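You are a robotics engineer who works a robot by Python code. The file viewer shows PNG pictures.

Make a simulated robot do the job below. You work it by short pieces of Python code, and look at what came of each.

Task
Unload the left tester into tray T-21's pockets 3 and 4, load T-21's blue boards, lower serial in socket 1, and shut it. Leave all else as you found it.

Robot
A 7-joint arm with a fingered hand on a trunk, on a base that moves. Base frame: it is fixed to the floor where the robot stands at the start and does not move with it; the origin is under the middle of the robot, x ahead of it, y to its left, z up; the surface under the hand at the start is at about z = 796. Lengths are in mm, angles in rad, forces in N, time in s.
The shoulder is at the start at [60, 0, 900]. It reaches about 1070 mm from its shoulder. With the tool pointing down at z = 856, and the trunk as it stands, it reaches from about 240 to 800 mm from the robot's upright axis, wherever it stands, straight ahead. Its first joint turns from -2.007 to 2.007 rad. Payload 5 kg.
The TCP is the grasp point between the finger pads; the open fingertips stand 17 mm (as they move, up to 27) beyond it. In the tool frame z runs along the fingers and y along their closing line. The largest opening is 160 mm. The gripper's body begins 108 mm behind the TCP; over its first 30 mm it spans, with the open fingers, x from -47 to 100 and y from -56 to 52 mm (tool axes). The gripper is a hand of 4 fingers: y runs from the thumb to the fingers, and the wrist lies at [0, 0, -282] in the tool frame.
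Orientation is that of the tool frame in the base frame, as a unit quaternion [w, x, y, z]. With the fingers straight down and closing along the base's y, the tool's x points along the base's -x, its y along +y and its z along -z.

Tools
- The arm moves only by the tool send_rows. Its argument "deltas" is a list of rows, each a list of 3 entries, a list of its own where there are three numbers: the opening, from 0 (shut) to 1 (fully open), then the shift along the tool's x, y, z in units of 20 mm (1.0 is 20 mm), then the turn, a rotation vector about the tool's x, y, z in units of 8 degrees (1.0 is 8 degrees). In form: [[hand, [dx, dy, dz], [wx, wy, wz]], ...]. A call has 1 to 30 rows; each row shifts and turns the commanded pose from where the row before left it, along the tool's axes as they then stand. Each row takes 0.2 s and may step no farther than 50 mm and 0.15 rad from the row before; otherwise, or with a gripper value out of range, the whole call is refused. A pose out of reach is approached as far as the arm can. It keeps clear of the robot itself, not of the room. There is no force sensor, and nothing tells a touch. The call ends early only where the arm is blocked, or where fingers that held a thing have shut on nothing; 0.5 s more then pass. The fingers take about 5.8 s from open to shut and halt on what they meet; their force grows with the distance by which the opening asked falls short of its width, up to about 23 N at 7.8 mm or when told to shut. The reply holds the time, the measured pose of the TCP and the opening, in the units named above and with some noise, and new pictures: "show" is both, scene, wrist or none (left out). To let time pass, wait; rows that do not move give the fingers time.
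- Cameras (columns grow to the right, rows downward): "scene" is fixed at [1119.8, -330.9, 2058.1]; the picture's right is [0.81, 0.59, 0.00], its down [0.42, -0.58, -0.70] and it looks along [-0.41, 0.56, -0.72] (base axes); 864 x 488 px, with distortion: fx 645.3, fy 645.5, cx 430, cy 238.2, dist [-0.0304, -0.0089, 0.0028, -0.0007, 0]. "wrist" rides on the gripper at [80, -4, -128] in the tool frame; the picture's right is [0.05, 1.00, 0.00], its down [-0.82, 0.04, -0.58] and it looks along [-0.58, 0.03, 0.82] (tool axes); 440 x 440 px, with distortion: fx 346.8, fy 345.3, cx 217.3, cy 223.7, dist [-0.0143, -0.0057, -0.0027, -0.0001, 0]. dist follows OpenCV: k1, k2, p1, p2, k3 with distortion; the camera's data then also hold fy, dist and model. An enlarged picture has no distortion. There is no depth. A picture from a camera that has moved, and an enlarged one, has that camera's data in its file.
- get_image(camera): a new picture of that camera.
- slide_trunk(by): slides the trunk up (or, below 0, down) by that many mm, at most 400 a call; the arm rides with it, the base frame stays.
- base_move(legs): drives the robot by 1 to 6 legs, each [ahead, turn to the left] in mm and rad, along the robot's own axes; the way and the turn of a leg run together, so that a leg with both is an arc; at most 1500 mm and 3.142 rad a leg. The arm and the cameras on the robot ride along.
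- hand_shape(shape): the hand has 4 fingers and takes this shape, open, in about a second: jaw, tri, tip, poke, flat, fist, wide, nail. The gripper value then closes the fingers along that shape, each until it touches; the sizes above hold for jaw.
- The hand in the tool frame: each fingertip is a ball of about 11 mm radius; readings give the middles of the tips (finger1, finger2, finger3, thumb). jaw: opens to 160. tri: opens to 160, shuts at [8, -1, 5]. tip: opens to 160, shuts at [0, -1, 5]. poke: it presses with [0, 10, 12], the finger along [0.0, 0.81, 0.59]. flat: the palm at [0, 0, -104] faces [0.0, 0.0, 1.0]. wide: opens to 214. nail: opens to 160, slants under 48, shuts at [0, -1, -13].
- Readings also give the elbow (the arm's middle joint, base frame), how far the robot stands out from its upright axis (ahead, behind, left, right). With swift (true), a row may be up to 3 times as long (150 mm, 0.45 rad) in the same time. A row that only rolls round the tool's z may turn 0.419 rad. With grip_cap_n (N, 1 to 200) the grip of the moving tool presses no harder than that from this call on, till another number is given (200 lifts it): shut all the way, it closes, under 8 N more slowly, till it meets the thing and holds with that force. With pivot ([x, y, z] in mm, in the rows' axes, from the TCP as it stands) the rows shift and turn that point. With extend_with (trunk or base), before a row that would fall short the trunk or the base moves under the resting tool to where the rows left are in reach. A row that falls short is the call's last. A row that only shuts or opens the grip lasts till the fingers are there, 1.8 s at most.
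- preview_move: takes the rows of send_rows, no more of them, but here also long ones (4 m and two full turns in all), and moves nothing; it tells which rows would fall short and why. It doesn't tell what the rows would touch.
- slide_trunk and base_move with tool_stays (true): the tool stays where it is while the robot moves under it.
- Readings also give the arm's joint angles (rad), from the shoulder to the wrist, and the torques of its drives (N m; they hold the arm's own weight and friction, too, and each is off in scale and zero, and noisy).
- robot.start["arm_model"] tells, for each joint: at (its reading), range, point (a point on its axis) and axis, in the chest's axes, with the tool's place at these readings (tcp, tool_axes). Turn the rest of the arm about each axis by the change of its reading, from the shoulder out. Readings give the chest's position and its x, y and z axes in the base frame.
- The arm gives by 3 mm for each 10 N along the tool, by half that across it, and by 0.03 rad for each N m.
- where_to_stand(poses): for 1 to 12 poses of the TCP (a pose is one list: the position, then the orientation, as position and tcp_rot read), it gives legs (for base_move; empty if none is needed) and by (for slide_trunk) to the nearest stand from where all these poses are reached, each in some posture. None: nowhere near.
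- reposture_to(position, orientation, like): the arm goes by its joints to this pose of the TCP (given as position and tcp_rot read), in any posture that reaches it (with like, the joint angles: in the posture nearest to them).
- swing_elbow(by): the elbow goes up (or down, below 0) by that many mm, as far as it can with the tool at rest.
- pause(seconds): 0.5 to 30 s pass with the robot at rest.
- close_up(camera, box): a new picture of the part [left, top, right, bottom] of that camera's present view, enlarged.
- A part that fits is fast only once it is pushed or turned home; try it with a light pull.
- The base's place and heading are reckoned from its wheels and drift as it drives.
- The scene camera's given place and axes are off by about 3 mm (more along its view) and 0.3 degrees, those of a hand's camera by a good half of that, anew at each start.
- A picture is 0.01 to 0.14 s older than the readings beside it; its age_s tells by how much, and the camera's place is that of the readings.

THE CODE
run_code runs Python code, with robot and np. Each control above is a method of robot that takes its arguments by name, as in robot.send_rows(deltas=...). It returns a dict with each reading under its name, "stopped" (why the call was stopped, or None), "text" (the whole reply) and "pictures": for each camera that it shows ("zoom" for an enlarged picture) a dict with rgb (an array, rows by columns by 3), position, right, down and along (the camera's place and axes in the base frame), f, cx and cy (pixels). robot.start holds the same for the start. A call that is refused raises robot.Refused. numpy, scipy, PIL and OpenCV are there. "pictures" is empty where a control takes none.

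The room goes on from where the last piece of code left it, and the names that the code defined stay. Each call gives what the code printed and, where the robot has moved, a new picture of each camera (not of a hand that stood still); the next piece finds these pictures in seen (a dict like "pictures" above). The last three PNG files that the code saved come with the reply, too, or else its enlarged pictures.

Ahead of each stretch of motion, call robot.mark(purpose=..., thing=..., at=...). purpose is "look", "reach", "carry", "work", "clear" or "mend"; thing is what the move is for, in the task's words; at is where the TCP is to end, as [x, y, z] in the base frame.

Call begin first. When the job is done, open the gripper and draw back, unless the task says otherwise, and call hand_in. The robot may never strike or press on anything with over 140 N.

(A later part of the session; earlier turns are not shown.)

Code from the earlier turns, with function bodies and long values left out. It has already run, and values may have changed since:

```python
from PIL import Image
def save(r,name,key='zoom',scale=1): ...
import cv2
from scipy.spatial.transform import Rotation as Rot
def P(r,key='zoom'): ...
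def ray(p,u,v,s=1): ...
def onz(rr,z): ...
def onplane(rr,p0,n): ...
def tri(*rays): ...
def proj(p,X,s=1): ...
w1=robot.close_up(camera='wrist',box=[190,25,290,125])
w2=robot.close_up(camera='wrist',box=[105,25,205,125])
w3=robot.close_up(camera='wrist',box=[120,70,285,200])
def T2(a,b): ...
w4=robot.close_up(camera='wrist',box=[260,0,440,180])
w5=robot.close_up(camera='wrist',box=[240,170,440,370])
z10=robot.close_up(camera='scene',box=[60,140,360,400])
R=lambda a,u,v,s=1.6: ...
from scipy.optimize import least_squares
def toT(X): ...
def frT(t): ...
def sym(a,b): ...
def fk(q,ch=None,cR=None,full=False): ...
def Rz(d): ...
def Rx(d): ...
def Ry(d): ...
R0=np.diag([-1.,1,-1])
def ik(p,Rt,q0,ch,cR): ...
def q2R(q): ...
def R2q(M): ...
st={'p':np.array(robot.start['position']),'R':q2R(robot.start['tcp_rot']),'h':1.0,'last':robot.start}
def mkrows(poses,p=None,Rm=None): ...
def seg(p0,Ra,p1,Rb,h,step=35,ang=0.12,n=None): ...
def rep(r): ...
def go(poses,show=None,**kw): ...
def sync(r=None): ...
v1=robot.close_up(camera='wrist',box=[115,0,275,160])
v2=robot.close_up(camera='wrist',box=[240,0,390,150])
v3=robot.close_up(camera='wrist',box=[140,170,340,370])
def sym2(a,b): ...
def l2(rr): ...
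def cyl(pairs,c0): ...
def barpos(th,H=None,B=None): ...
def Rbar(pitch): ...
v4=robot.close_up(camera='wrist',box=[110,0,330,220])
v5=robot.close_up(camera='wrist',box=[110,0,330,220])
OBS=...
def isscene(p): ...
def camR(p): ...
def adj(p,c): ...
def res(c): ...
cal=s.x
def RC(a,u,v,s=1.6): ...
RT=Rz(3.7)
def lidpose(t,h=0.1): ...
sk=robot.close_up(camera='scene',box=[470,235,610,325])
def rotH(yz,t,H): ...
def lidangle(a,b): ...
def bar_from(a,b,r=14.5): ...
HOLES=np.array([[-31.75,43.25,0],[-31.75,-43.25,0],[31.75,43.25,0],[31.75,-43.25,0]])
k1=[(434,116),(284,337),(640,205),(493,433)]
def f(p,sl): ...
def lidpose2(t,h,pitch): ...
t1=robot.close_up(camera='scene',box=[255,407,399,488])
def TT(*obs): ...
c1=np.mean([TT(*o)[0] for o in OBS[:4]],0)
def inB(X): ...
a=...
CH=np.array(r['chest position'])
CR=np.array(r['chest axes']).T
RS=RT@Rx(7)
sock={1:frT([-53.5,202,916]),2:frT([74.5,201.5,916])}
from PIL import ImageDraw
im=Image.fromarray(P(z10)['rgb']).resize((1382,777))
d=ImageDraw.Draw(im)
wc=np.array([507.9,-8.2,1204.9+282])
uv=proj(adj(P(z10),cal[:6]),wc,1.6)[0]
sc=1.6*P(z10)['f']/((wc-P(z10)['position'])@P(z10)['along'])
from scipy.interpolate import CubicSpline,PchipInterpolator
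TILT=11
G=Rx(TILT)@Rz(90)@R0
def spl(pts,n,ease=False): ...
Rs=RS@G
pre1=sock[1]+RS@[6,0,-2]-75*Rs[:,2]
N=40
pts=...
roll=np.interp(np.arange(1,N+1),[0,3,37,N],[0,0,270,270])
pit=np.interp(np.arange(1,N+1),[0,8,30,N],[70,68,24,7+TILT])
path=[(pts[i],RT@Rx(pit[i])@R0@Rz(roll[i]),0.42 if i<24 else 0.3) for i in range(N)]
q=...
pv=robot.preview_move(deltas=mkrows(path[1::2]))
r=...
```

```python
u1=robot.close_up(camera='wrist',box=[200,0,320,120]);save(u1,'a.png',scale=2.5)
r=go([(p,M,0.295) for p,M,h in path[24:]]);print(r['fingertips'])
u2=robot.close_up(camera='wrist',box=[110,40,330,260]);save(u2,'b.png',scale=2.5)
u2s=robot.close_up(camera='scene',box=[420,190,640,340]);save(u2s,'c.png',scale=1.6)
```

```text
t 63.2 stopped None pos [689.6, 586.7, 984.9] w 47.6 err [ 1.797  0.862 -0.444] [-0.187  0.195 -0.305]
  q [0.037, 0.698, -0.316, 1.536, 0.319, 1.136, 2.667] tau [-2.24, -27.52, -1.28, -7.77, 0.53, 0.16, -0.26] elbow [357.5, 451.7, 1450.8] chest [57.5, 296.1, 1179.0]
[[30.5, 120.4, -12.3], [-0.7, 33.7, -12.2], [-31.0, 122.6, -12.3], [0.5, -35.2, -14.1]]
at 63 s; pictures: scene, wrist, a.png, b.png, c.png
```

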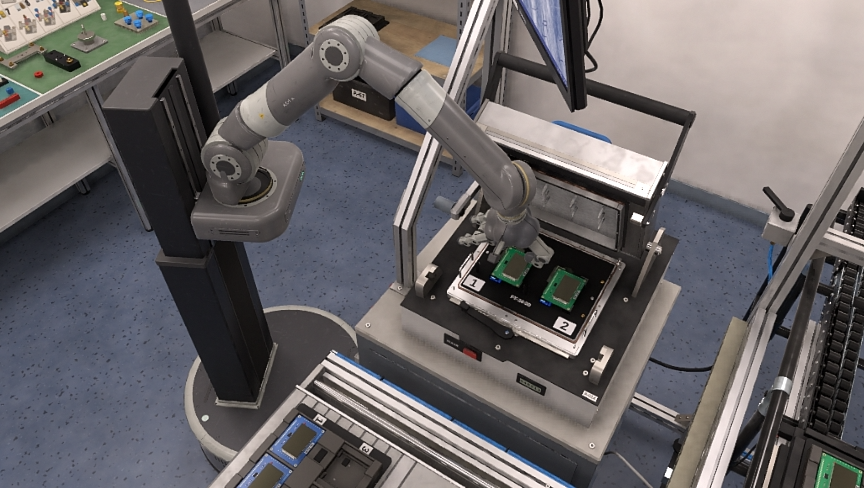

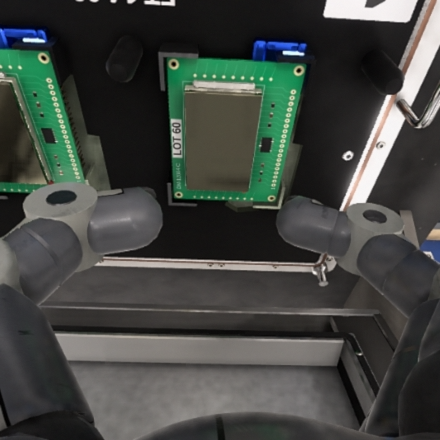

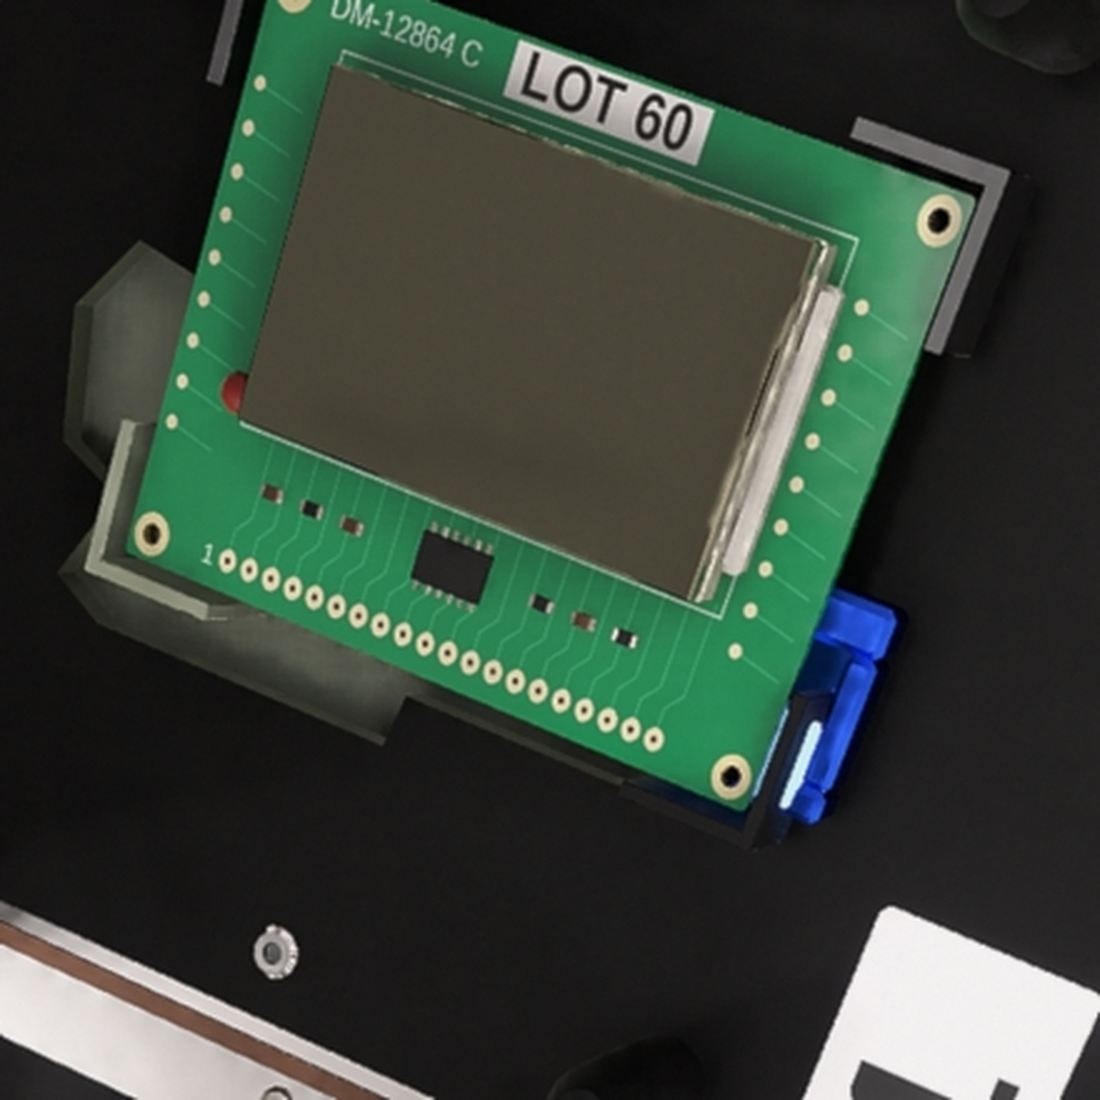

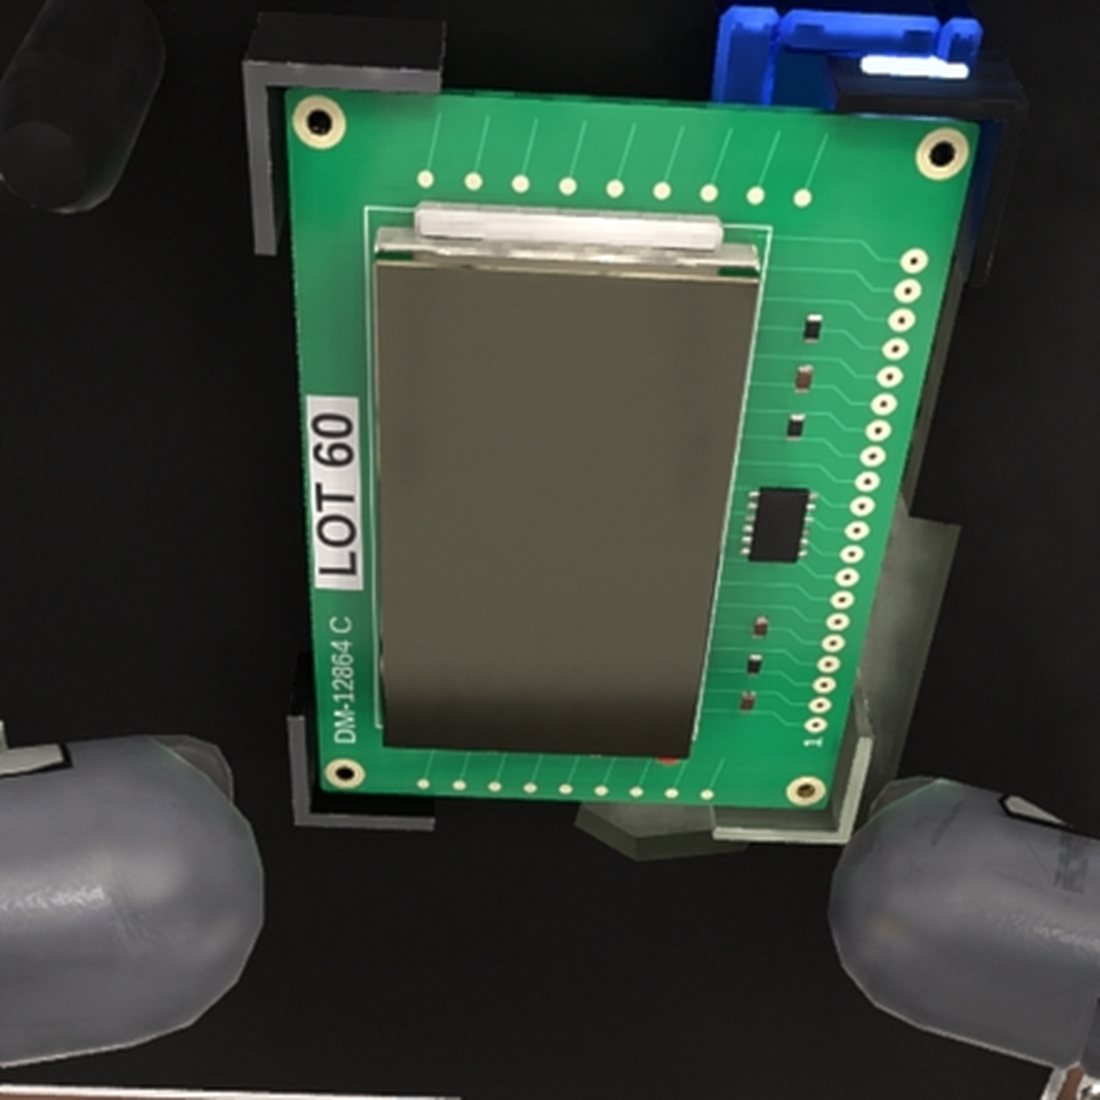

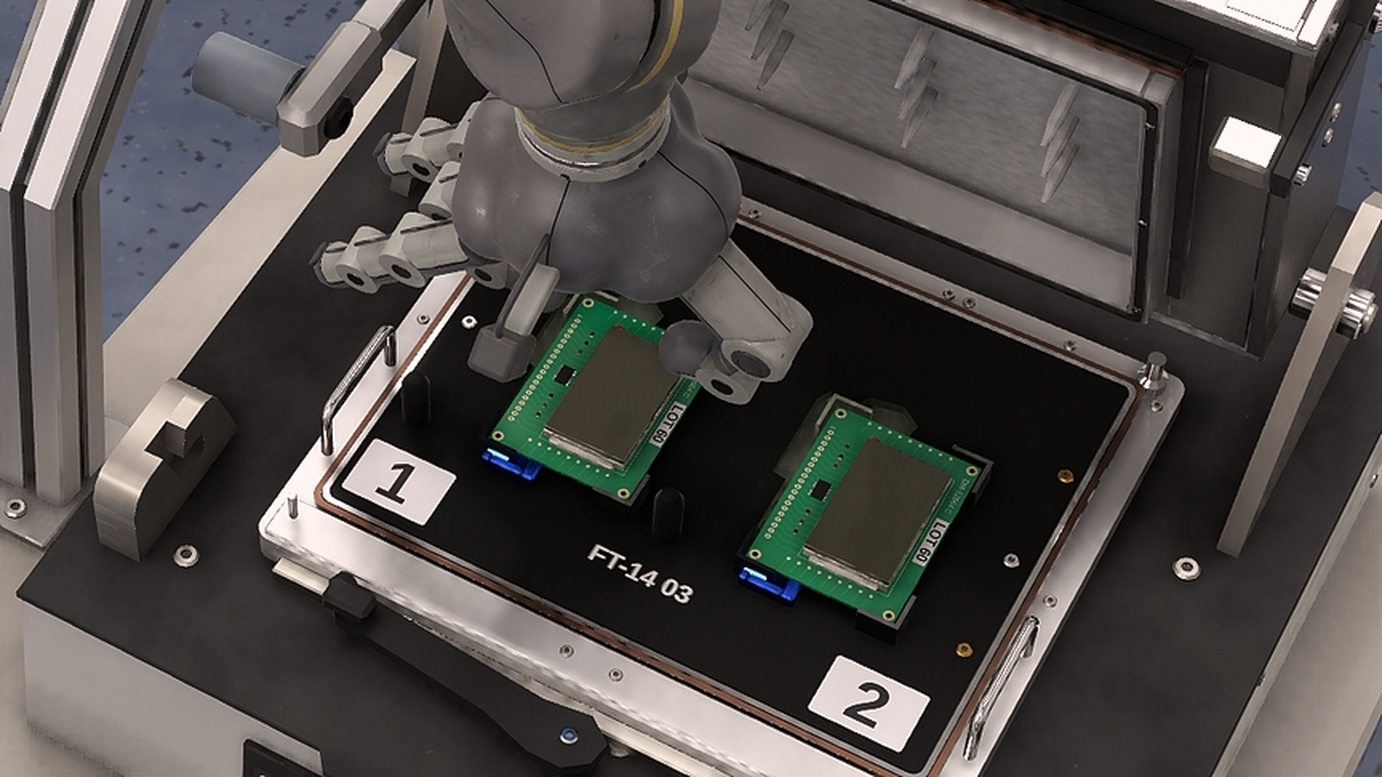

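```python
def CP(a):
    p=P(a) if 'pictures' in a else a
    return adj(p,cal[:6] if isscene(p) else cal[6:])
def fitpose(obs,p0,M0,fixR=False,wR=0):
    def f(x):
        M=Rot.from_rotvec(x[3:]).as_matrix()@M0 if not fixR else M0
        return np.r_[np.concatenate([np.cross(x[:3]+M@h-o,d) for h,(o,d) in obs]),x[3:]*(1 if fixR else wR)]
    s=least_squares(f,[*p0,0,0,0]);return s.x[:3],Rot.from_rotvec(s.x[3:]).as_matrix()@M0,np.abs(s.fun).max()
def eul(M,Mref): return np.degrees(Rot.from_matrix(Mref.T@M).as_rotvec())
o2=[(HOLES[i],RC(u2,*uv,2.5)) for i,uv in enumerate([(805.5,790.5),(942,153.5),(344.5,773),(319.5,122)])]
o1=[(HOLES[i],RC(u1,*uv,2.5)) for i,uv in [(0,(150.5,534)),(1,(731,777)),(3,(939,220))]]
for o in (o1,o2,o1+o2):
    for fx in (False,True):
        p,M,e=fitpose(o,sock[1],RS,fx);print(p,toT(p),eul(M,RS),round(e,2))
print('screw',toT(TT((u1,274,952,2.5),(sk,236,147,1.6))[0]))
print('chrome handle',sym2(RC(u2s,386,327),RC(u2s,1034,620)),sym2(RC(u2s,326,412),RC(u2s,971,716)))
def ball(a,uvs,s,r=11):
    rs=[RC(a,*uv,s) for uv in uvs];o=rs[0][0];D=np.array([d for _,d in rs]);n=np.linalg.lstsq(D,np.ones(len(D)),rcond=None)[0];ca=1/np.linalg.norm(n);return o+n*ca*r/np.sqrt(1-ca**2)
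rr=st['last'];Rm=q2R(rr['tcp_rot'])
print(Rm.T@(ball(u2,[(150,737),(215,785),(256,845),(263,910),(235,980),(185,1028)],2.5)-rr['position']),Rm.T@(ball(u2,[(915,780),(868,815),(835,865),(830,925),(880,1005),(930,1030)],2.5)-rr['position']))
robot.mark(purpose='reach',thing="green board in socket 1",at=sock[1].tolist())
r=robot.hand_shape(shape='tip');rep(r);print(r['fingertips'])
```

```text
[678.048 602.868 921.703] [-56.159 196.703 921.703] [0.732 0.017 0.03 ] 0.0
[678.27  602.263 922.901] [-55.979 196.084 922.901] [0. 0. 0.] 0.16
[680.272 604.952 921.095] [-53.796 198.629 921.095] [ 0.863 -0.268 -0.242] 0.02
[680.401 604.385 921.963] [-53.707 198.055 921.963] [0. 0. 0.] 0.37
[679.68  602.228 924.151] [-54.575 195.953 924.151] [-0.245 -1.102 -0.373] 1.46
[679.673 602.43  923.805] [-54.568 196.154 923.805] [0. 0. 0.] 1.34
screw [-132.048  212.582  912.238]
chrome handle (array([157.697, 172.359, 932.059]), np.float64(0.4381274651406102)) (array([154.594, 112.117, 932.162]), np.float64(0.9921776241197904))
[ 12.448 -30.335 -32.699] [ -0.438  36.178 -10.87 ]
t 64.1 stopped None pos [689.6, 586.7, 985.0] w 159.6 err [ 1.797  0.862 -0.344] [-0.187  0.195 -0.305]
  q [0.038, 0.696, -0.316, 1.538, 0.321, 1.134, 2.665] tau [-2.22, -27.71, -1.25, -7.97, 0.48, 0.29, -0.27] elbow [357.5, 451.7, 1450.8] chest [57.6, 296.1, 1179.0]
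[[29.8, 119.0, -9.7], [0.2, 89.6, 6.1], [-31.0, 122.6, -12.3], [0.2, -91.3, 5.4]]
at 64 s; pictures: scene, wrist
```

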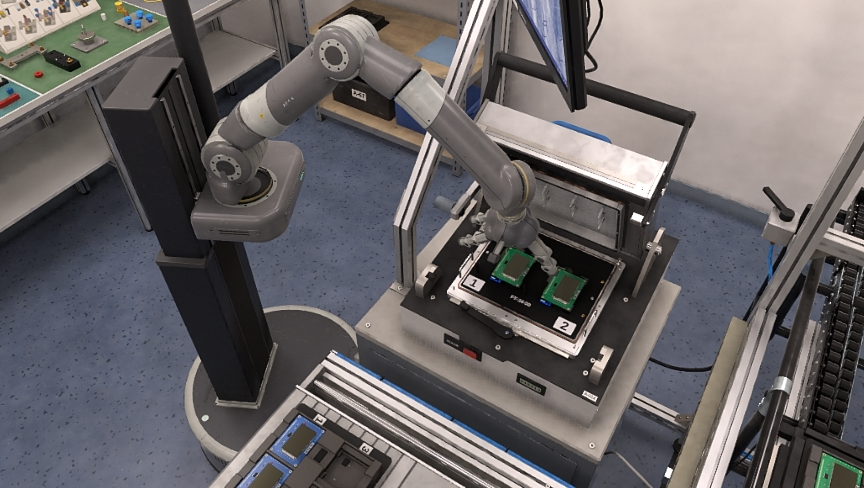

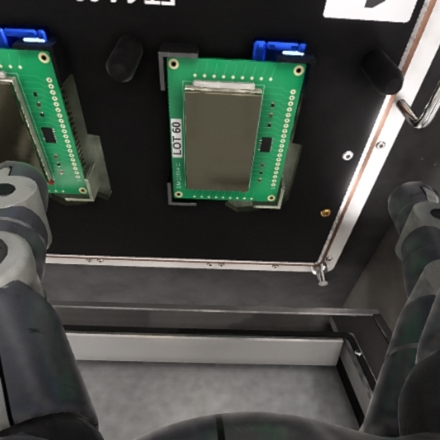

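```python
u3=robot.close_up(camera='wrist',box=[110,40,330,260])
EARLY=[id(x) for x in (w1,w2,w3,w4,w5,v1,v2,v3,v4)]
OBS2=[[(u2,805.5,790.5,2.5),(u1,150.5,534,2.5),(sk,*k1[0],1.6)],[(u2,942,153.5,2.5),(u1,731,777,2.5),(sk,*k1[1],1.6)],[(u2,344.5,773,2.5),(sk,*k1[2],1.6)],[(u2,319.5,122,2.5),(u1,939,220,2.5),(sk,*k1[3],1.6)],
 [(v4,196,152,2.5),(v5,189,166,2.5)]]
ALL=[list(o) for o in OBS]+OBS2
ALL[9].append((v5,854,92,2.5));ALL[18].append((v5,611,610,2.5));ALL[20].append((v5,723,919,2.5))
BOARDS=[[0,1,2,3],[22,23,24,25]]
MW=np.array([[.0524,.9986,.0007],[-.815,.0433,-.5779],[-.5772,.0297,.8161]]).T
def vkey(a): return tuple(np.round(P(a)['position'],1))
def bundle():
    views=sorted({vkey(o[0]) for ob in ALL for o in ob if not isscene(P(o[0]))});vi={k:i for i,k in enumerate(views)}
    pre=[[(P(a),camR(P(a)),camR(P(a)).T@ray(P(a),u,v,s)[1],isscene(P(a)),id(a) in EARLY,vi.get(vkey(a))) for a,u,v,s in ob] for ob in ALL]
    fr=[camR(P(u2)).T@ray(P(u2),u,v,2.5)[1] for u,v in((263,885),(829,912))]
    def res(x,ret=False):
        out=[x[:6]/[3,3,5,.3,.3,.3],x[6:12]/[1.6,1.6,2.5,.16,.16,.16],x[12:15]/[5,5,.7],(x[15:].reshape(-1,6)/[.3,.3,.3,.06,.06,.06]).ravel()]
        Rc=[Rot.from_rotvec(np.radians(x[3:6])).as_matrix()]+list(Rot.from_rotvec(np.radians(x[9:12]+x[15:].reshape(-1,6)[:,3:])).as_matrix());Ro=Rz(x[14]);c0=np.array([650,400,0.]);Xs=[]
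        for ob in pre:
            rs=[]
            for p,M,d,sc,early,k in ob:
                if sc: o=p['position']+M@x[:3];dd=M@Rc[0]@d
                else:
                    o=p['position']+M@(x[6:9]+x[15+6*k:18+6*k]);dd=M@Rc[k+1]@d
                    if not early: o=Ro@(o-c0)+c0+[x[12],x[13],0];dd=Ro@dd
                rs.append((o,dd))
            X,_=tri(*rs);Xs.append(X)
            for o,d in rs: out.append(np.cross(X-o,d)/0.3)
        for b in BOARDS:
            a=[Xs[i] for i in b];n=np.linalg.norm
            out.append(np.array([n(a[0]-a[1])-86.5,n(a[2]-a[3])-86.5,n(a[0]-a[2])-63.5,n(a[1]-a[3])-63.5])/.2)
        out.append([((MW@x[6:9])[1]+np.mean([onz((np.array([80.3,-3.8,-127.6])+MW@x[6:9]*[1,0,1],MW@Rot.from_rotvec(np.radians(x[9:12])).as_matrix()@d),-13)[1] for d in fr])+0.9)/.7])
        return Xs if ret else np.concatenate(out)
    s=least_squares(res,np.r_[cal,np.zeros(3+6*len(views))]);sd=np.sqrt(np.diag(np.linalg.inv(s.jac.T@s.jac)))
    print(s.x[:15]);print(sd[:15]);print('cost',2*s.cost,len(s.fun),s.fun[-1]);print(s.x[15:].reshape(-1,6));return s.x,res(s.x,True)
xb,Xs=bundle();cal=xb[:12];odo=xb[12:15];print('tool-frame cam offset',MW@cal[6:9])
o2=[(HOLES[i],RC(u2,*uv,2.5)) for i,uv in enumerate([(805.5,790.5),(942,153.5),(344.5,773),(319.5,122)])]
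o1=[(HOLES[i],RC(u1,*uv,2.5)) for i,uv in [(0,(150.5,534)),(1,(731,777)),(3,(939,220))]]
for o in (o1,o2,o1+o2):
    p,M,e=fitpose(o,sock[1],RS);print(p,toT(p),eul(M,RS),round(e,2))
print(np.mean(Xs[:4],0),np.mean(Xs[22:26],0))
print(Rm.T@(P(u2)['position']-rr['position']))
```

```text
[-2.114  0.479  6.623  0.042  0.265  0.115 -2.306  0.257 -2.248 -0.098  0.265  0.151 -0.086  3.76   0.082]
[2.361 2.339 1.571 0.093 0.091 0.081 0.501 0.63  0.779 0.087 0.075 0.084 0.871 0.765 0.131]
cost 45.99976660118883 249 0.6406888678255704
[[-0.104 -0.045 -0.094 -0.019  0.038 -0.039]
 [ 0.206  0.059  0.145 -0.04   0.039  0.027]
 [-0.182 -0.053  0.02   0.032 -0.069 -0.01 ]
 [ 0.035  0.082 -0.119 -0.002  0.018  0.021]
 [ 0.017  0.054 -0.044 -0.005  0.011 -0.002]
 [ 0.029 -0.083  0.059  0.02   0.009  0.024]]
tool-frame cam offset [ 0.968 -2.359 -1.985]
[680.224 602.995 921.31 ] [-53.979 196.68  921.31 ] [ 0.57  -0.115 -0.056] 0.0
[680.441 603.596 920.154] [-53.722 197.264 920.154] [ 0.747 -0.075 -0.218] 0.02
[680.328 603.361 920.485] [-53.85  197.038 920.485] [ 0.628 -0.038 -0.173] 0.3
[530.776  17.183 822.396] [680.069 606.974 920.727]
[  80.993   -2.586 -127.314]
at 64 s; pictures: 066_zoom.png
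```

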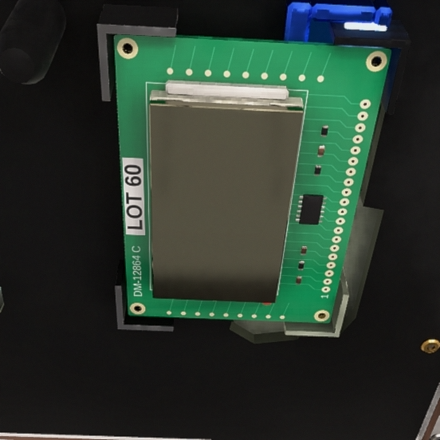

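```python
u4=robot.close_up(camera='wrist',box=[320,40,440,160]);save(u4,'a.png',scale=2)
def bright(a,name,s=2.5,g=0.55,crop=None):
    im=Image.fromarray(np.clip((P(a)['rgb']/255.)**g*290,0,255).astype('uint8'))
    im.resize((int(im.width*s),int(im.height*s)),Image.LANCZOS).save(name)
bright(u3,'b.png')
pb1,Mb1,_=fitpose(o2,sock[1],RS)
X,e=tri(ray(CP(seen['wrist']),420,122),RC(u2s,386,329));print(Mb1.T@(X-pb1),e)
```

```text
[-99.933 -22.952  12.949] [1.926 1.926]
at 64 s; pictures: a.png, b.png
```

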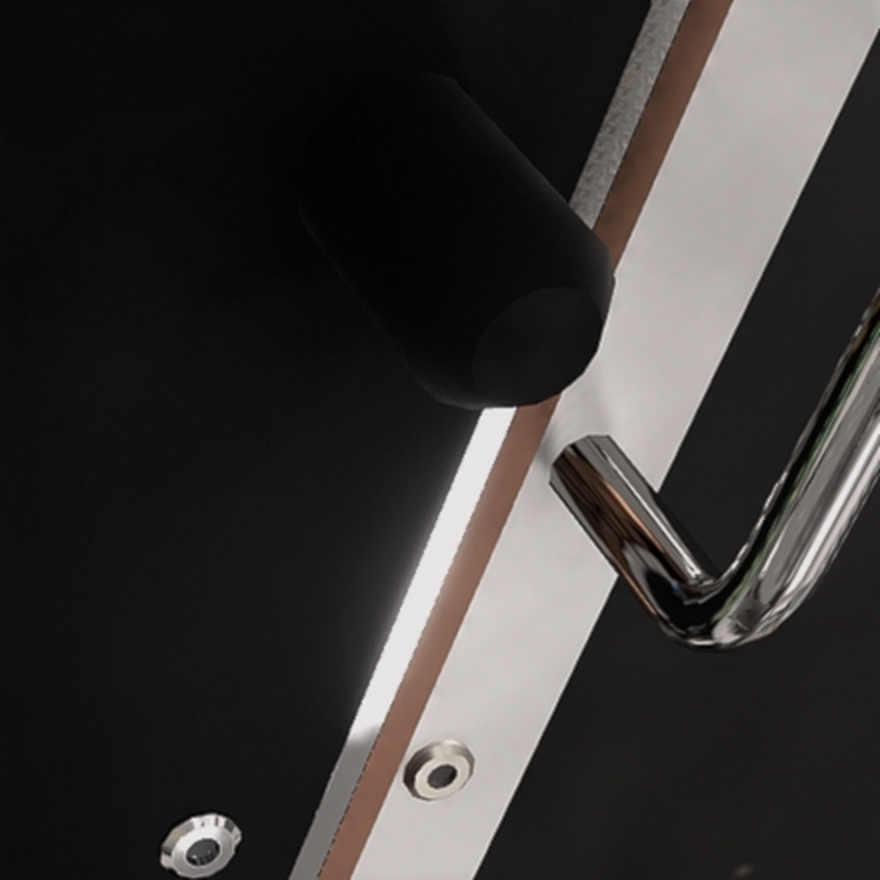

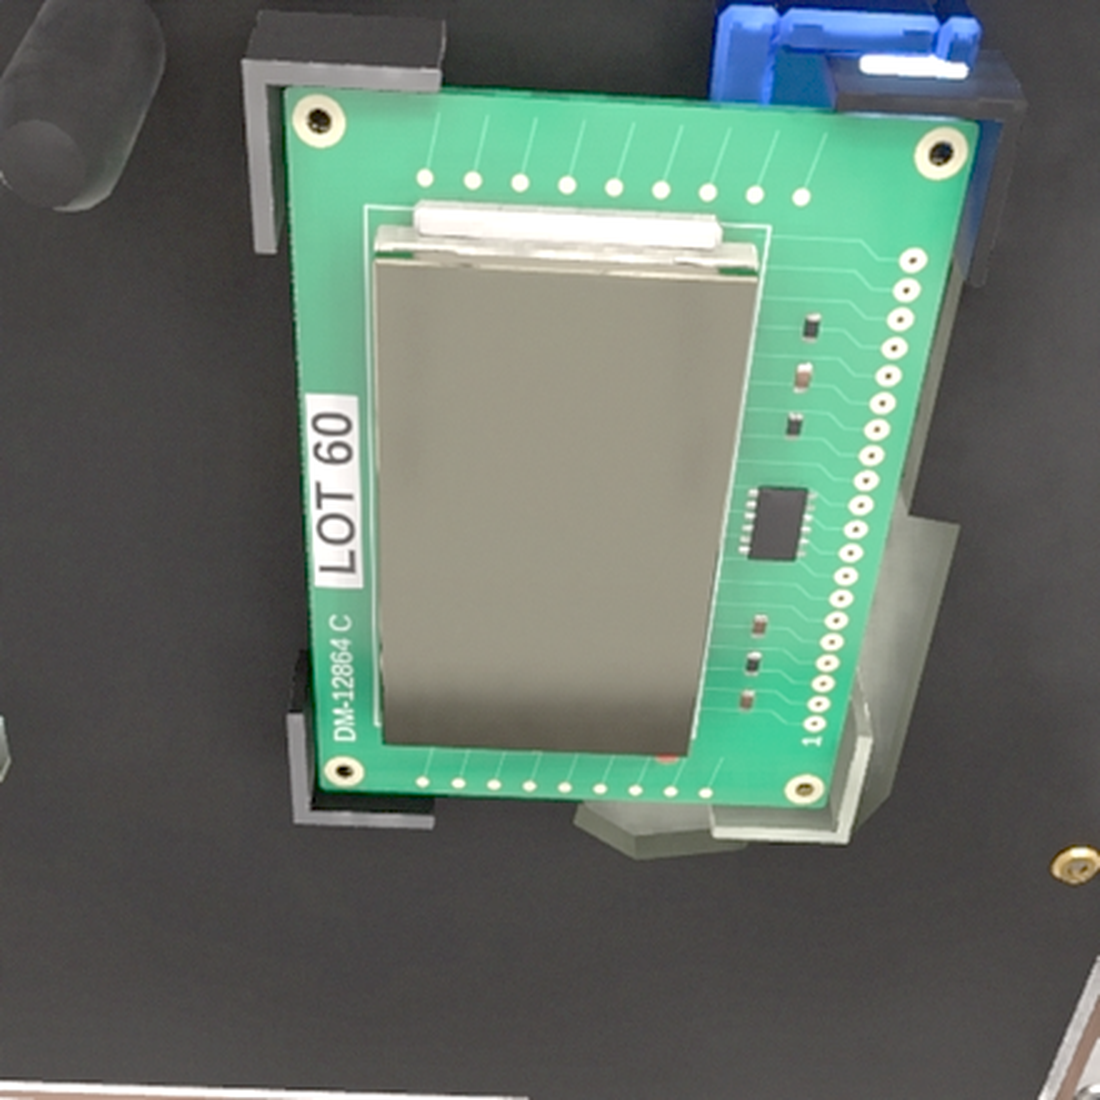

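```python
def inb(rr,p,M): return M.T@(rr[0]-p),M.T@rr[1]
pa,Ma,_=fitpose(o1,sock[1],RS)
o3=[(HOLES[i],RC(u3,*uv,2.5)) for i,uv in enumerate([(804,789.5),(940.5,153),(343.5,771.5),(319,121)])]
p3_,M3_,e=fitpose(o3,sock[1],RS);print(p3_,eul(M3_,RS),e)
for n,a,b in [('FR outer',(1009,173),(243,61)),('FR inner',(984,186),(267,85)),('FR end',(859,118),(255,252)),('BL outer',(85,568),(848,842)),('BL inner',(103,559),(836,832))]:
    print(n,*tri(inb(RC(u1,*a,2.5),pa,Ma),inb(RC(u3,*b,2.5),p3_,M3_)))
for z in (4,5,6): print(z,[onz(inb(RC(u3,*b,2.5),p3_,M3_),z) for b in [(267,85),(836,832),(311,812),(999,123)]])
print('lcd',[tri(inb(RC(u1,*a,2.5),pa,Ma),inb(RC(u3,*b,2.5),p3_,M3_)) for a,b in [((812,240),(376,265)),((688,598),(756,282)),((333,67),(383,745)),((240,420),(689,756))]])
RS=Rz(3.6)@Rx(7.7)
G=Ry(1.8)@Rx(10)@Rz(90)@R0
TIPM=np.array([0,-1,5.]);print(G@np.array([0,31,1.]),G@(np.array([30,119,-10.])-TIPM))
def gpose(pb,Mb,dz=0,back=0):
    M=Mb@G;return pb+Mb@[6,0,11+dz]-M@TIPM-back*M[:,2],M
pb1=(pb1+p3_)/2
p,M=gpose(pb1,RS,dz=12)
print(toT(p-282*M[:,2]))
robot.mark(purpose='reach',thing="green board in socket 1",at=gpose(pb1,RS)[0].tolist())
r=go(seg(st['p'],st['R'],p-[1,0.5,0],M,0.315,n=17));print(r['fingertips'])
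u5=robot.close_up(camera='wrist',box=[70,60,370,360]);save(u5,'a.png',scale=2.5)
```

```text
[680.608 603.736 919.929] [ 0.801 -0.117 -0.238] 0.028802150869339016
FR outer [ 38.357 -50.2     4.578] [0.017 0.017]
FR inner [ 36.367 -47.665   3.302] [0.016 0.016]
FR end [ 38.44  -31.525   4.827] [0.054 0.054]
BL outer [-38.35   49.584   3.528] [0.212 0.212]
BL inner [-36.142  46.838   4.564] [0.123 0.123]
4 [array([ 36.267, -47.905,   4.   ]), array([-36.424,  47.334,   4.   ]), array([35.989, 47.297,  4.   ]), array([-35.902, -47.993,   4.   ])]
5 [array([ 36.136, -48.269,   5.   ]), array([-36.142,  46.428,   5.   ]), array([35.86 , 46.392,  5.   ]), array([-35.622, -48.356,   5.   ])]
6 [array([ 36.005, -48.633,   6.   ]), array([-35.859,  45.523,   6.   ]), array([35.731, 45.486,  6.   ]), array([-35.342, -48.72 ,   6.   ])]
lcd [(array([ 25.814, -31.622,   6.61 ]), array([0.095, 0.095])), (array([-13.458, -32.538,   8.315]), array([0.049, 0.049])), (array([25.648, 31.598,  8.01 ]), array([0.069, 0.069])), (array([-13.825,  31.248,   8.187]), array([0.053, 0.053]))]
[-31.016   0.174  -0.011] [-119.64   -32.149   13.327]
[ -40.307  106.921 1216.141]
t 67.8 stopped None pos [684.8, 601.0, 945.9] w 51.4 err [-0.158  2.107 -1.726] [-0.143 -0.027  0.126]
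  q [0.044, 0.768, -0.278, 1.513, 0.333, 1.098, 2.686] tau [-2.12, -28.92, -1.28, -7.82, 0.49, 0.18, -0.19] elbow [374.9, 460.9, 1430.9] chest [57.6, 296.1, 1178.5]
[[29.3, 125.5, -15.4], [0.2, 33.7, 5.9], [-29.8, 125.0, -15.0], [-0.2, -37.8, 4.7]]
at 68 s; pictures: scene, wrist, a.png
```

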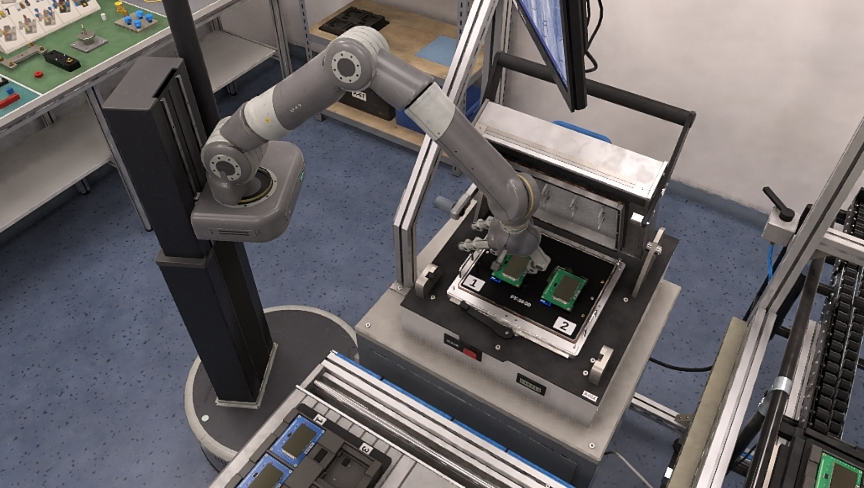

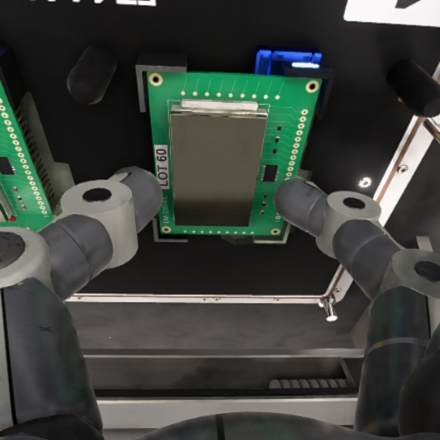

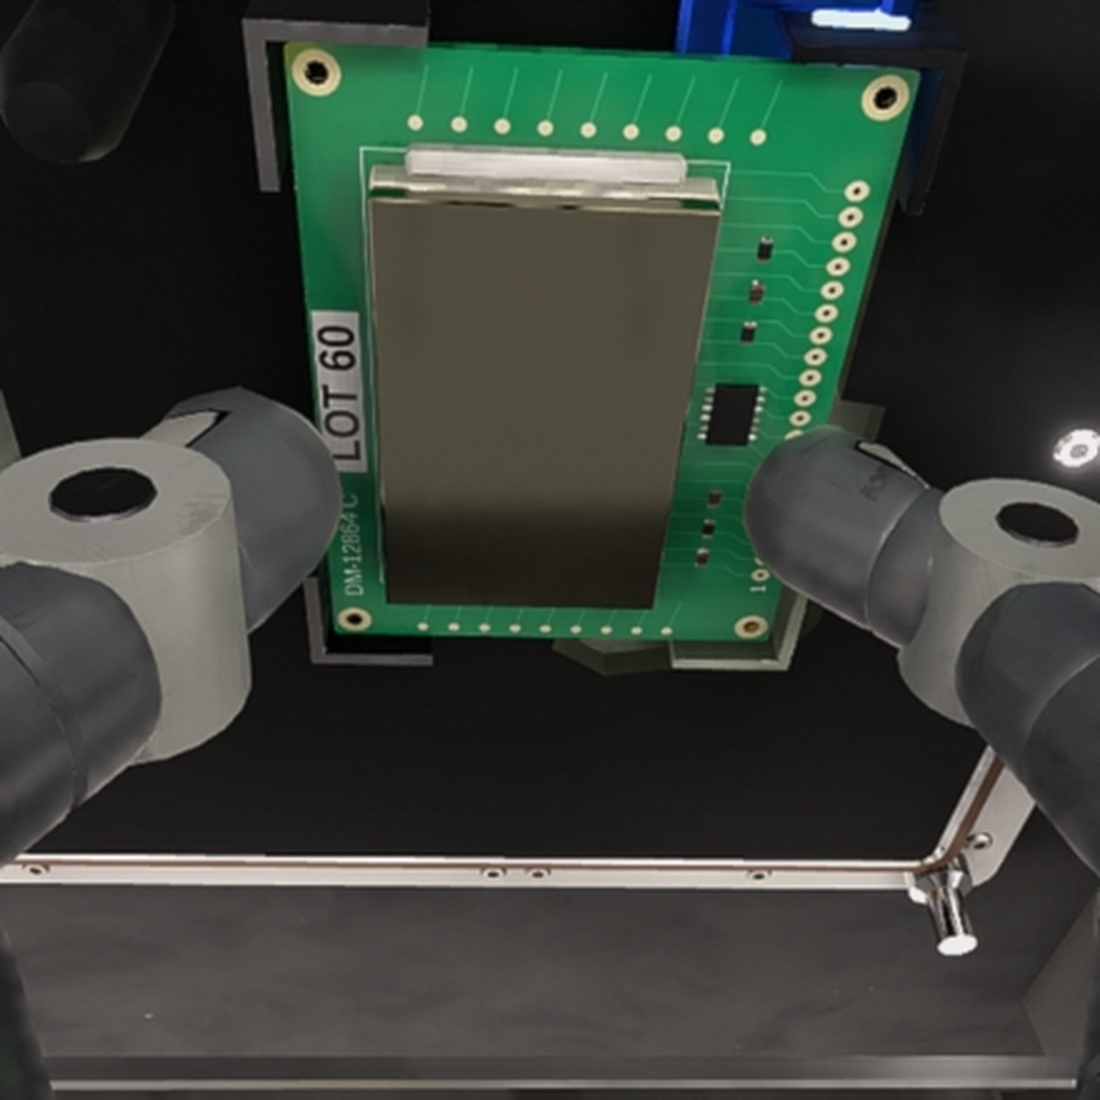

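```python
def rectify(a,p,M,xr,yr,res=0.1,z=0):
    xs=np.arange(xr[0],xr[1]+1e-6,res);ys=np.arange(yr[0],yr[1]+1e-6,res);X,Y=np.meshgrid(xs,ys)
    W=p+np.stack([X.ravel(),Y.ravel(),np.full(X.size,z)],1)@M.T
    c=CP(a);Wc=W-c['position'];d=Wc@c['along']
    uv=np.stack([c['cx']+c['f']*(Wc@c['right'])/d,c['cy']+c.get('fy',c['f'])*(Wc@c['down'])/d],1) if c.get('dist') is None else proj(c,W)
    uv=uv.astype('float32').reshape(*X.shape,2)
    return cv2.remap(c['rgb'],uv[...,0],uv[...,1],cv2.INTER_CUBIC)
_g=np.arange(-31,32)*.1;_r=np.hypot(*np.meshgrid(_g,_g));TPL=cv2.GaussianBlur(((_r>1.3)&(_r<2.65)).astype('float32'),(0,0),2)
def findboard(a,p,M,srch=5,verbose=True,fixR=False):
    for it in range(3):
        obs=[];sc=[]
        for h in HOLES:
            w=srch+3.1;im=rectify(a,p,M,(h[0]-w,h[0]+w),(h[1]-w,h[1]+w))[...,0].astype('float32')
            c=cv2.matchTemplate(im,TPL,cv2.TM_CCOEFF_NORMED);j,i=np.unravel_index(c.argmax(),c.shape);sc.append(c.max())
            if c.max()<0.6 or min(i,j)==0 or max(i,j)==c.shape[0]-1: continue
            di=.5*(c[j,i-1]-c[j,i+1])/(c[j,i-1]-2*c[j,i]+c[j,i+1]);dj=.5*(c[j-1,i]-c[j+1,i])/(c[j-1,i]-2*c[j,i]+c[j+1,i])
            X=p+M@(h+[(i+di)*.1-srch,(j+dj)*.1-srch,0]);o=CP(a)['position'];obs.append((h,(o,(X-o)/np.linalg.norm(X-o))))
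        p,M,e=fitpose(obs,p,M,fixR or len(obs)<3,wR=0 if len(obs)==4 else 1.0);srch=2
    if verbose: print('board',p,'vs tester',eul(M,RS),'vs tray',eul(M,RT),'res',round(e,2),np.round(sc,2))
    return p,M
def toolnow(a):
    # tool pose that goes with a wrist picture
    p=P(a);M=camR(p)@MW.T;u,_,vt=np.linalg.svd(M);M=u@vt;return np.array(p['position'])-M@np.array([80.3,-3.7,-127.6]),M
pb,Mb=findboard(u5,pb1,RS)
tp,tM=toolnow(u5);print(tp,r['position'],eul(tM,q2R(r['tcp_rot'])))
for t in r['fingertips']: print(Mb.T@(tp+tM@t-pb))
```

```text
board [681.859 603.653 920.887] vs tester [-0.043 -0.008 -0.047] vs tray [ 7.657 -0.012 -0.147] res 0.01 [0.96 0.97 0.97 0.94]
[686.185 600.919 945.713] [684.8, 601.0, 945.9] [-0.021  0.111 -0.026]
[-120.852  -31.591   39.187]
[-29.722   1.025  20.231]
[-120.248   26.719   48.82 ]
[41.78   1.465 19.205]
at 68 s; pictures: none, as the robot has not moved
```

```python
def shift(d,h=None,step=4,rot=None,**kw):
    return go(seg(st['p'],st['R'],st['p']+d,st['R'] if rot is None else rot@st['R'],st['h'] if h is None else h,step=step),**kw)
BOX=[70,60,370,360]
def look(p,M,name='a.png',tips=True):
    a=robot.close_up(camera='wrist',box=BOX)
    if name: save(a,name,scale=2.5)
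    pb,Mb=findboard(a,p,M);tp,tM=toolnow(a)
    if tips: print('tips on board',[Mb.T@(tp+tM@st['last']['fingertips'][i]-pb) for i in (1,3)])
    print('board in tool',tM.T@(pb-tp),eul(tM.T@Mb,G.T))
    return a,pb,Mb,tp,tM
r=shift(RS@[0,-1.2,-9.0])
a,pb,Mb,tp,tM=look(pb,Mb)
```

```text
t 68.6 stopped None pos [686.0, 600.2, 939.2] w 51.6 err [1.043 1.291 0.654] [-0.225  0.051  0.14 ]
  q [0.045, 0.778, -0.276, 1.517, 0.344, 1.087, 2.683] tau [-2.07, -25.63, -1.24, -6.81, 0.19, -0.09, -0.33] elbow [373.4, 459.2, 1425.0] chest [57.1, 295.9, 1178.6]
board [680.702 604.304 920.834] vs tester [0.024 0.079 0.023] vs tray [ 7.724  0.07  -0.072] res 0.02 [0.97 0.97 0.97 0.93]
tips on board [array([-30.66 ,  -0.202,  13.538]), array([40.842,  0.187, 12.444])]
board in tool [ 2.221  2.612 18.262] [ 0.185 -0.079 -0.166]
at 69 s; pictures: scene, wrist, a.png
```

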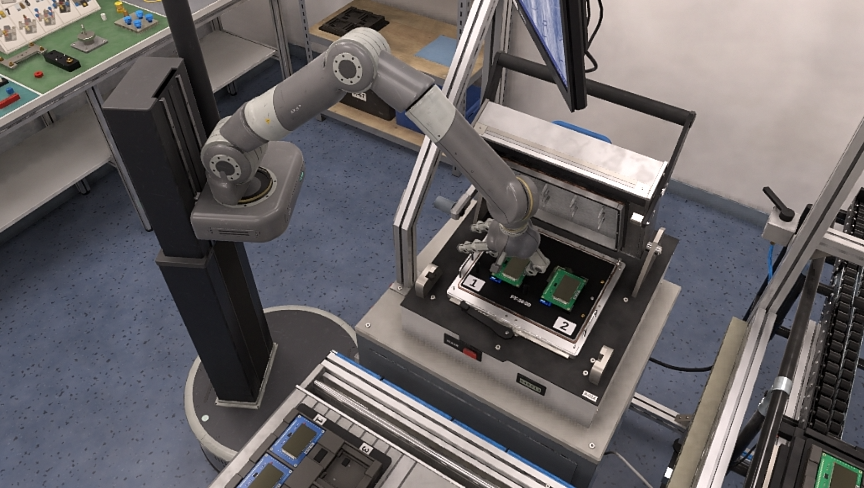

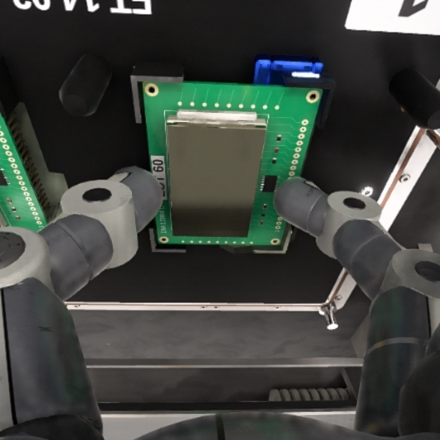

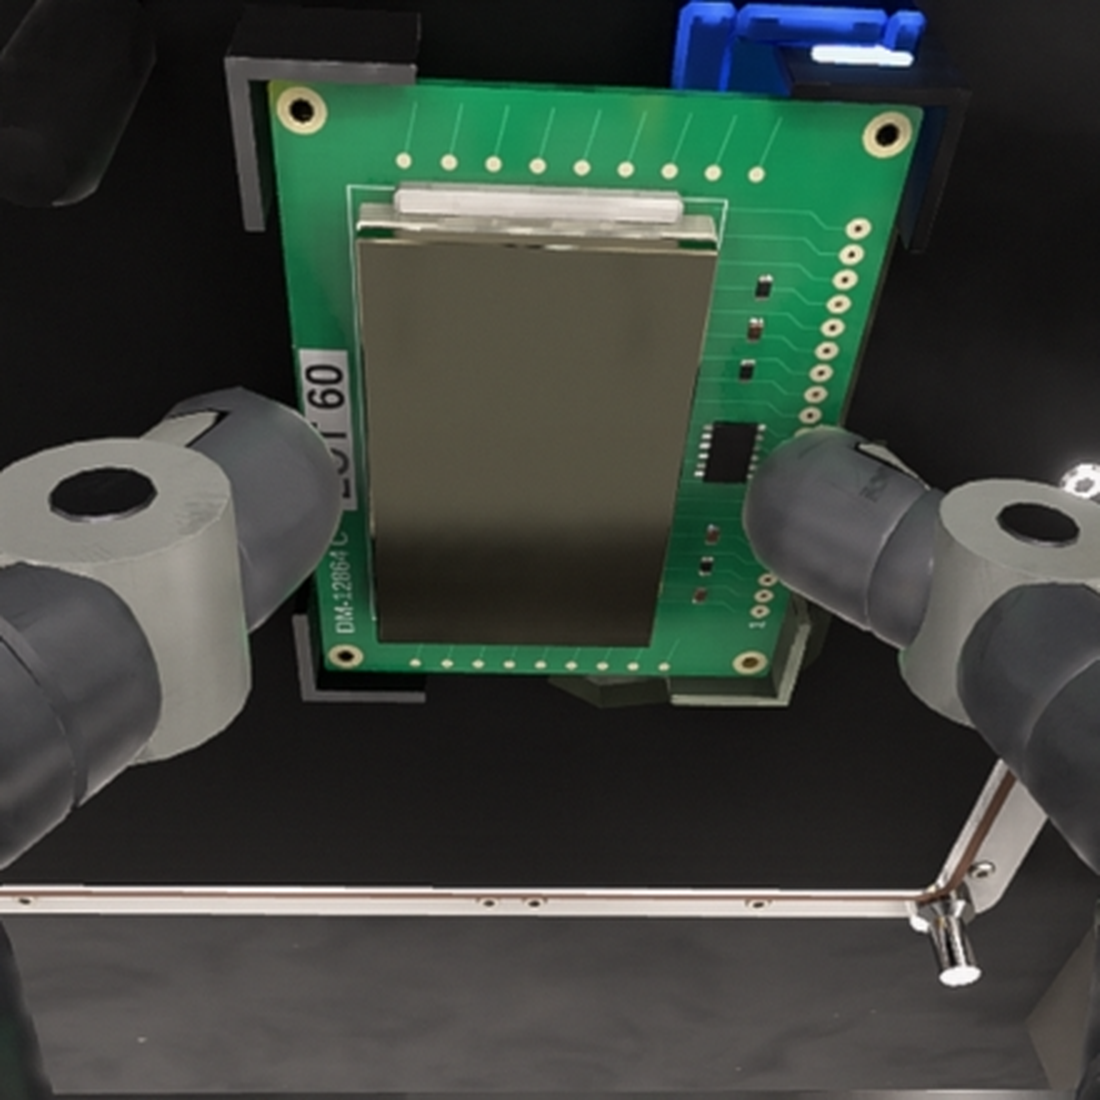

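```python
robot.mark(purpose='reach',thing="green board in socket 1",at=st['p'].tolist())
p=st['p']+RS@[0.7,0,1.0]
r=go([(p,st['R'],0.29),(p,st['R'],0.0)],grip_cap_n=10);print(r['fingertips'])
a,pb,Mb,tp,tM=look(pb,Mb)
```

```text
t 69.9 stopped None pos [685.0, 599.1, 938.6] w 40.9 err [-0.664  0.28  -0.937] [-0.233  0.235  0.005]
  q [0.045, 0.782, -0.278, 1.511, 0.339, 1.096, 2.684] tau [-2.49, -28.01, -1.58, -8.93, 0.51, -0.46, -0.3] elbow [375.6, 461.5, 1427.0] chest [57.3, 296.0, 1178.5]
[[29.7, 112.5, -4.1], [0.1, 27.7, 6.2], [-29.9, 102.8, 1.4], [0.2, -32.1, 1.9]]
board [683.219 603.147 921.629] vs tester [ 0.002 -0.051 -0.118] vs tray [ 7.702 -0.05  -0.221] res 0.02 [0.98 0.94 0.97 0.94]
tips on board [array([-25.015,  -0.451,  13.042]), array([34.907, -1.118, 14.907])]
board in tool [ 1.76   2.191 18.139] [ 0.257 -0.454 -0.161]
at 70 s; pictures: scene, wrist, a.png
```

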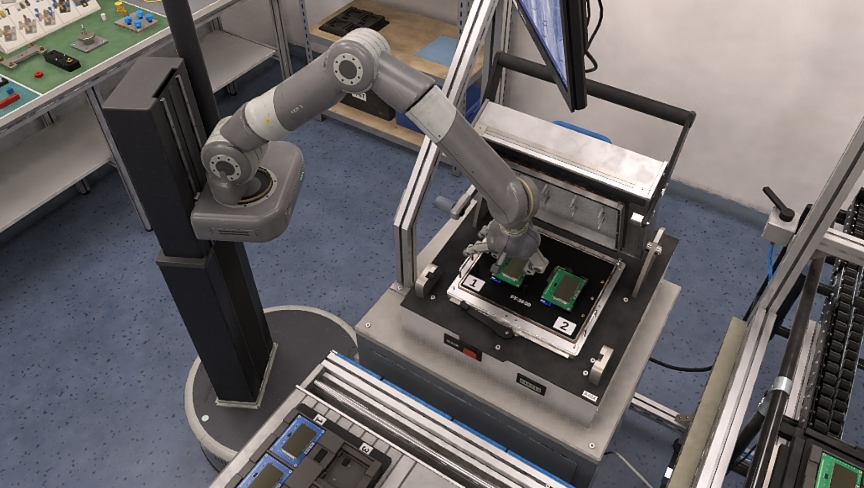

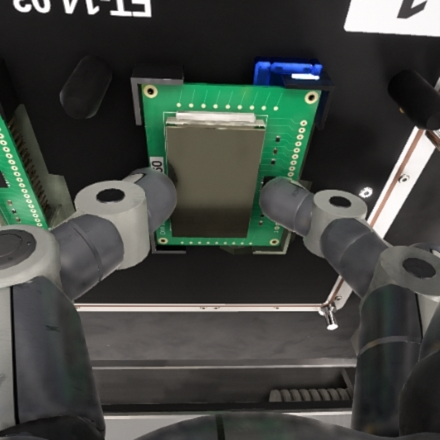

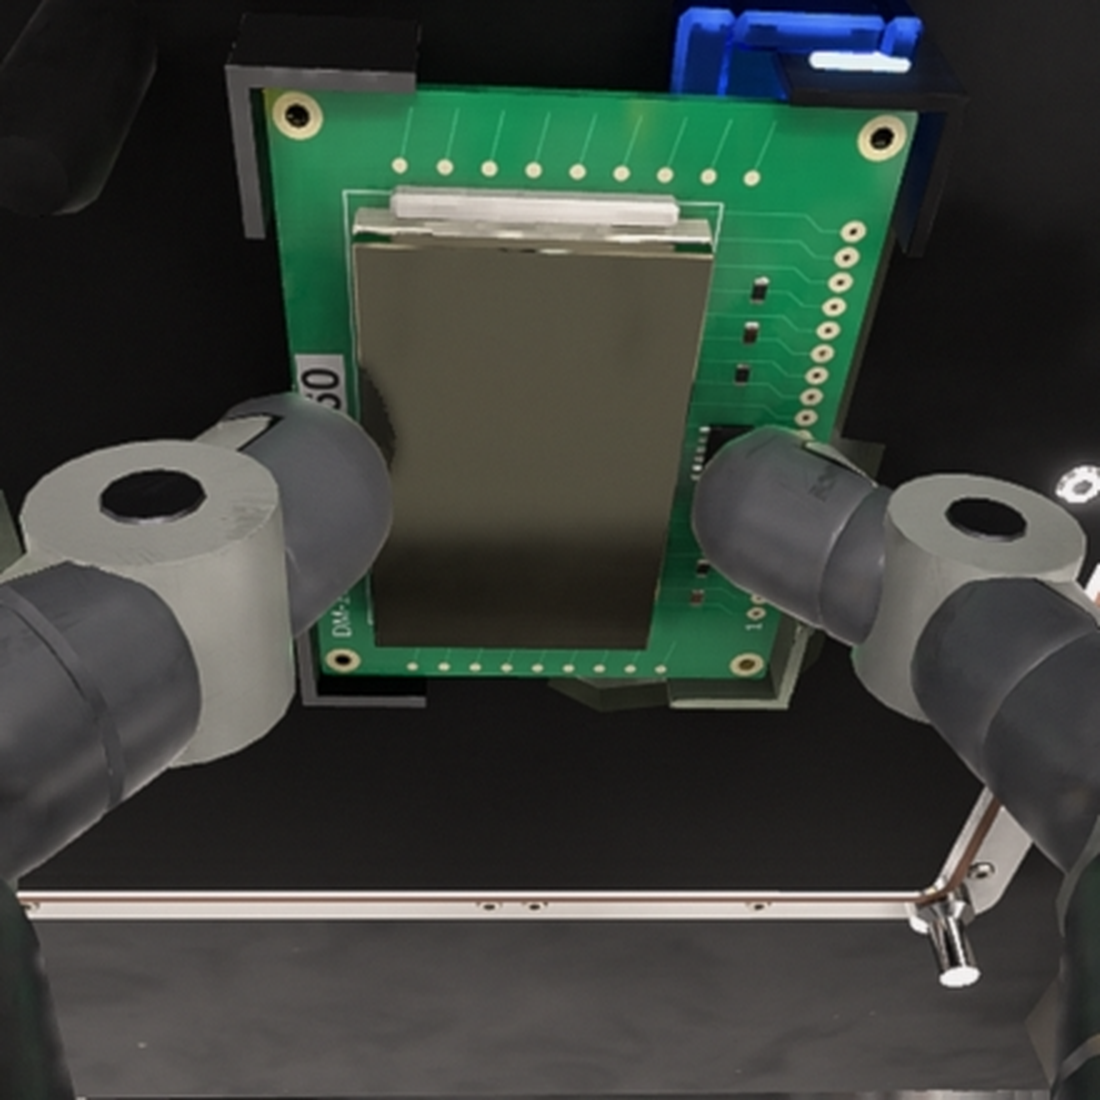

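```python
print([onplane(inb(RC(a,*uv,2.5),pb,Mb),[0,0,0],[0,1,0]) for uv in [(692,508),(392,485)]])
robot.mark(purpose='carry',thing="green board from socket 1 to pocket 3",at=[656,20,840])
r=shift(RS@[0,0.3,9],step=2.5);print(r['fingertips'])
a,pb,Mb,tp,tM=look(pb+RS@[0,0,6],Mb)
b=robot.close_up(camera='scene',box=[440,200,600,310]);save(b,'b.png',scale=1.6)
```

```text
[array([-15.37 ,  -0.   ,  12.495]), array([22.455,  0.   ,  9.19 ])]
t 71.1 stopped None pos [686.0, 598.2, 947.2] w 40.6 err [ 0.279  0.287 -1.296] [-0.311  0.153 -0.006]
  q [0.044, 0.768, -0.283, 1.511, 0.33, 1.11, 2.684] tau [-2.4, -28.6, -1.53, -8.38, 0.32, 0.13, -0.27] elbow [371.9, 462.6, 1429.5] chest [57.5, 296.1, 1178.5]
[[30.2, 104.7, 1.2], [0.1, 27.7, 6.2], [-30.0, 94.6, 3.6], [0.2, -32.1, 1.9]]
board [683.746 603.742 929.927] vs tester [-0.476 -0.089 -0.114] vs tray [ 7.224 -0.087 -0.22 ] res 0.02 [0.97 0.96 0.98 0.97]
tips on board [array([-24.912,  -0.492,  13.05 ]), array([35.008, -1.13 , 14.967])]
board in tool [ 1.835  2.304 18.166] [-0.153 -0.399 -0.203]
at 71 s; pictures: scene, wrist, a.png, b.png
```

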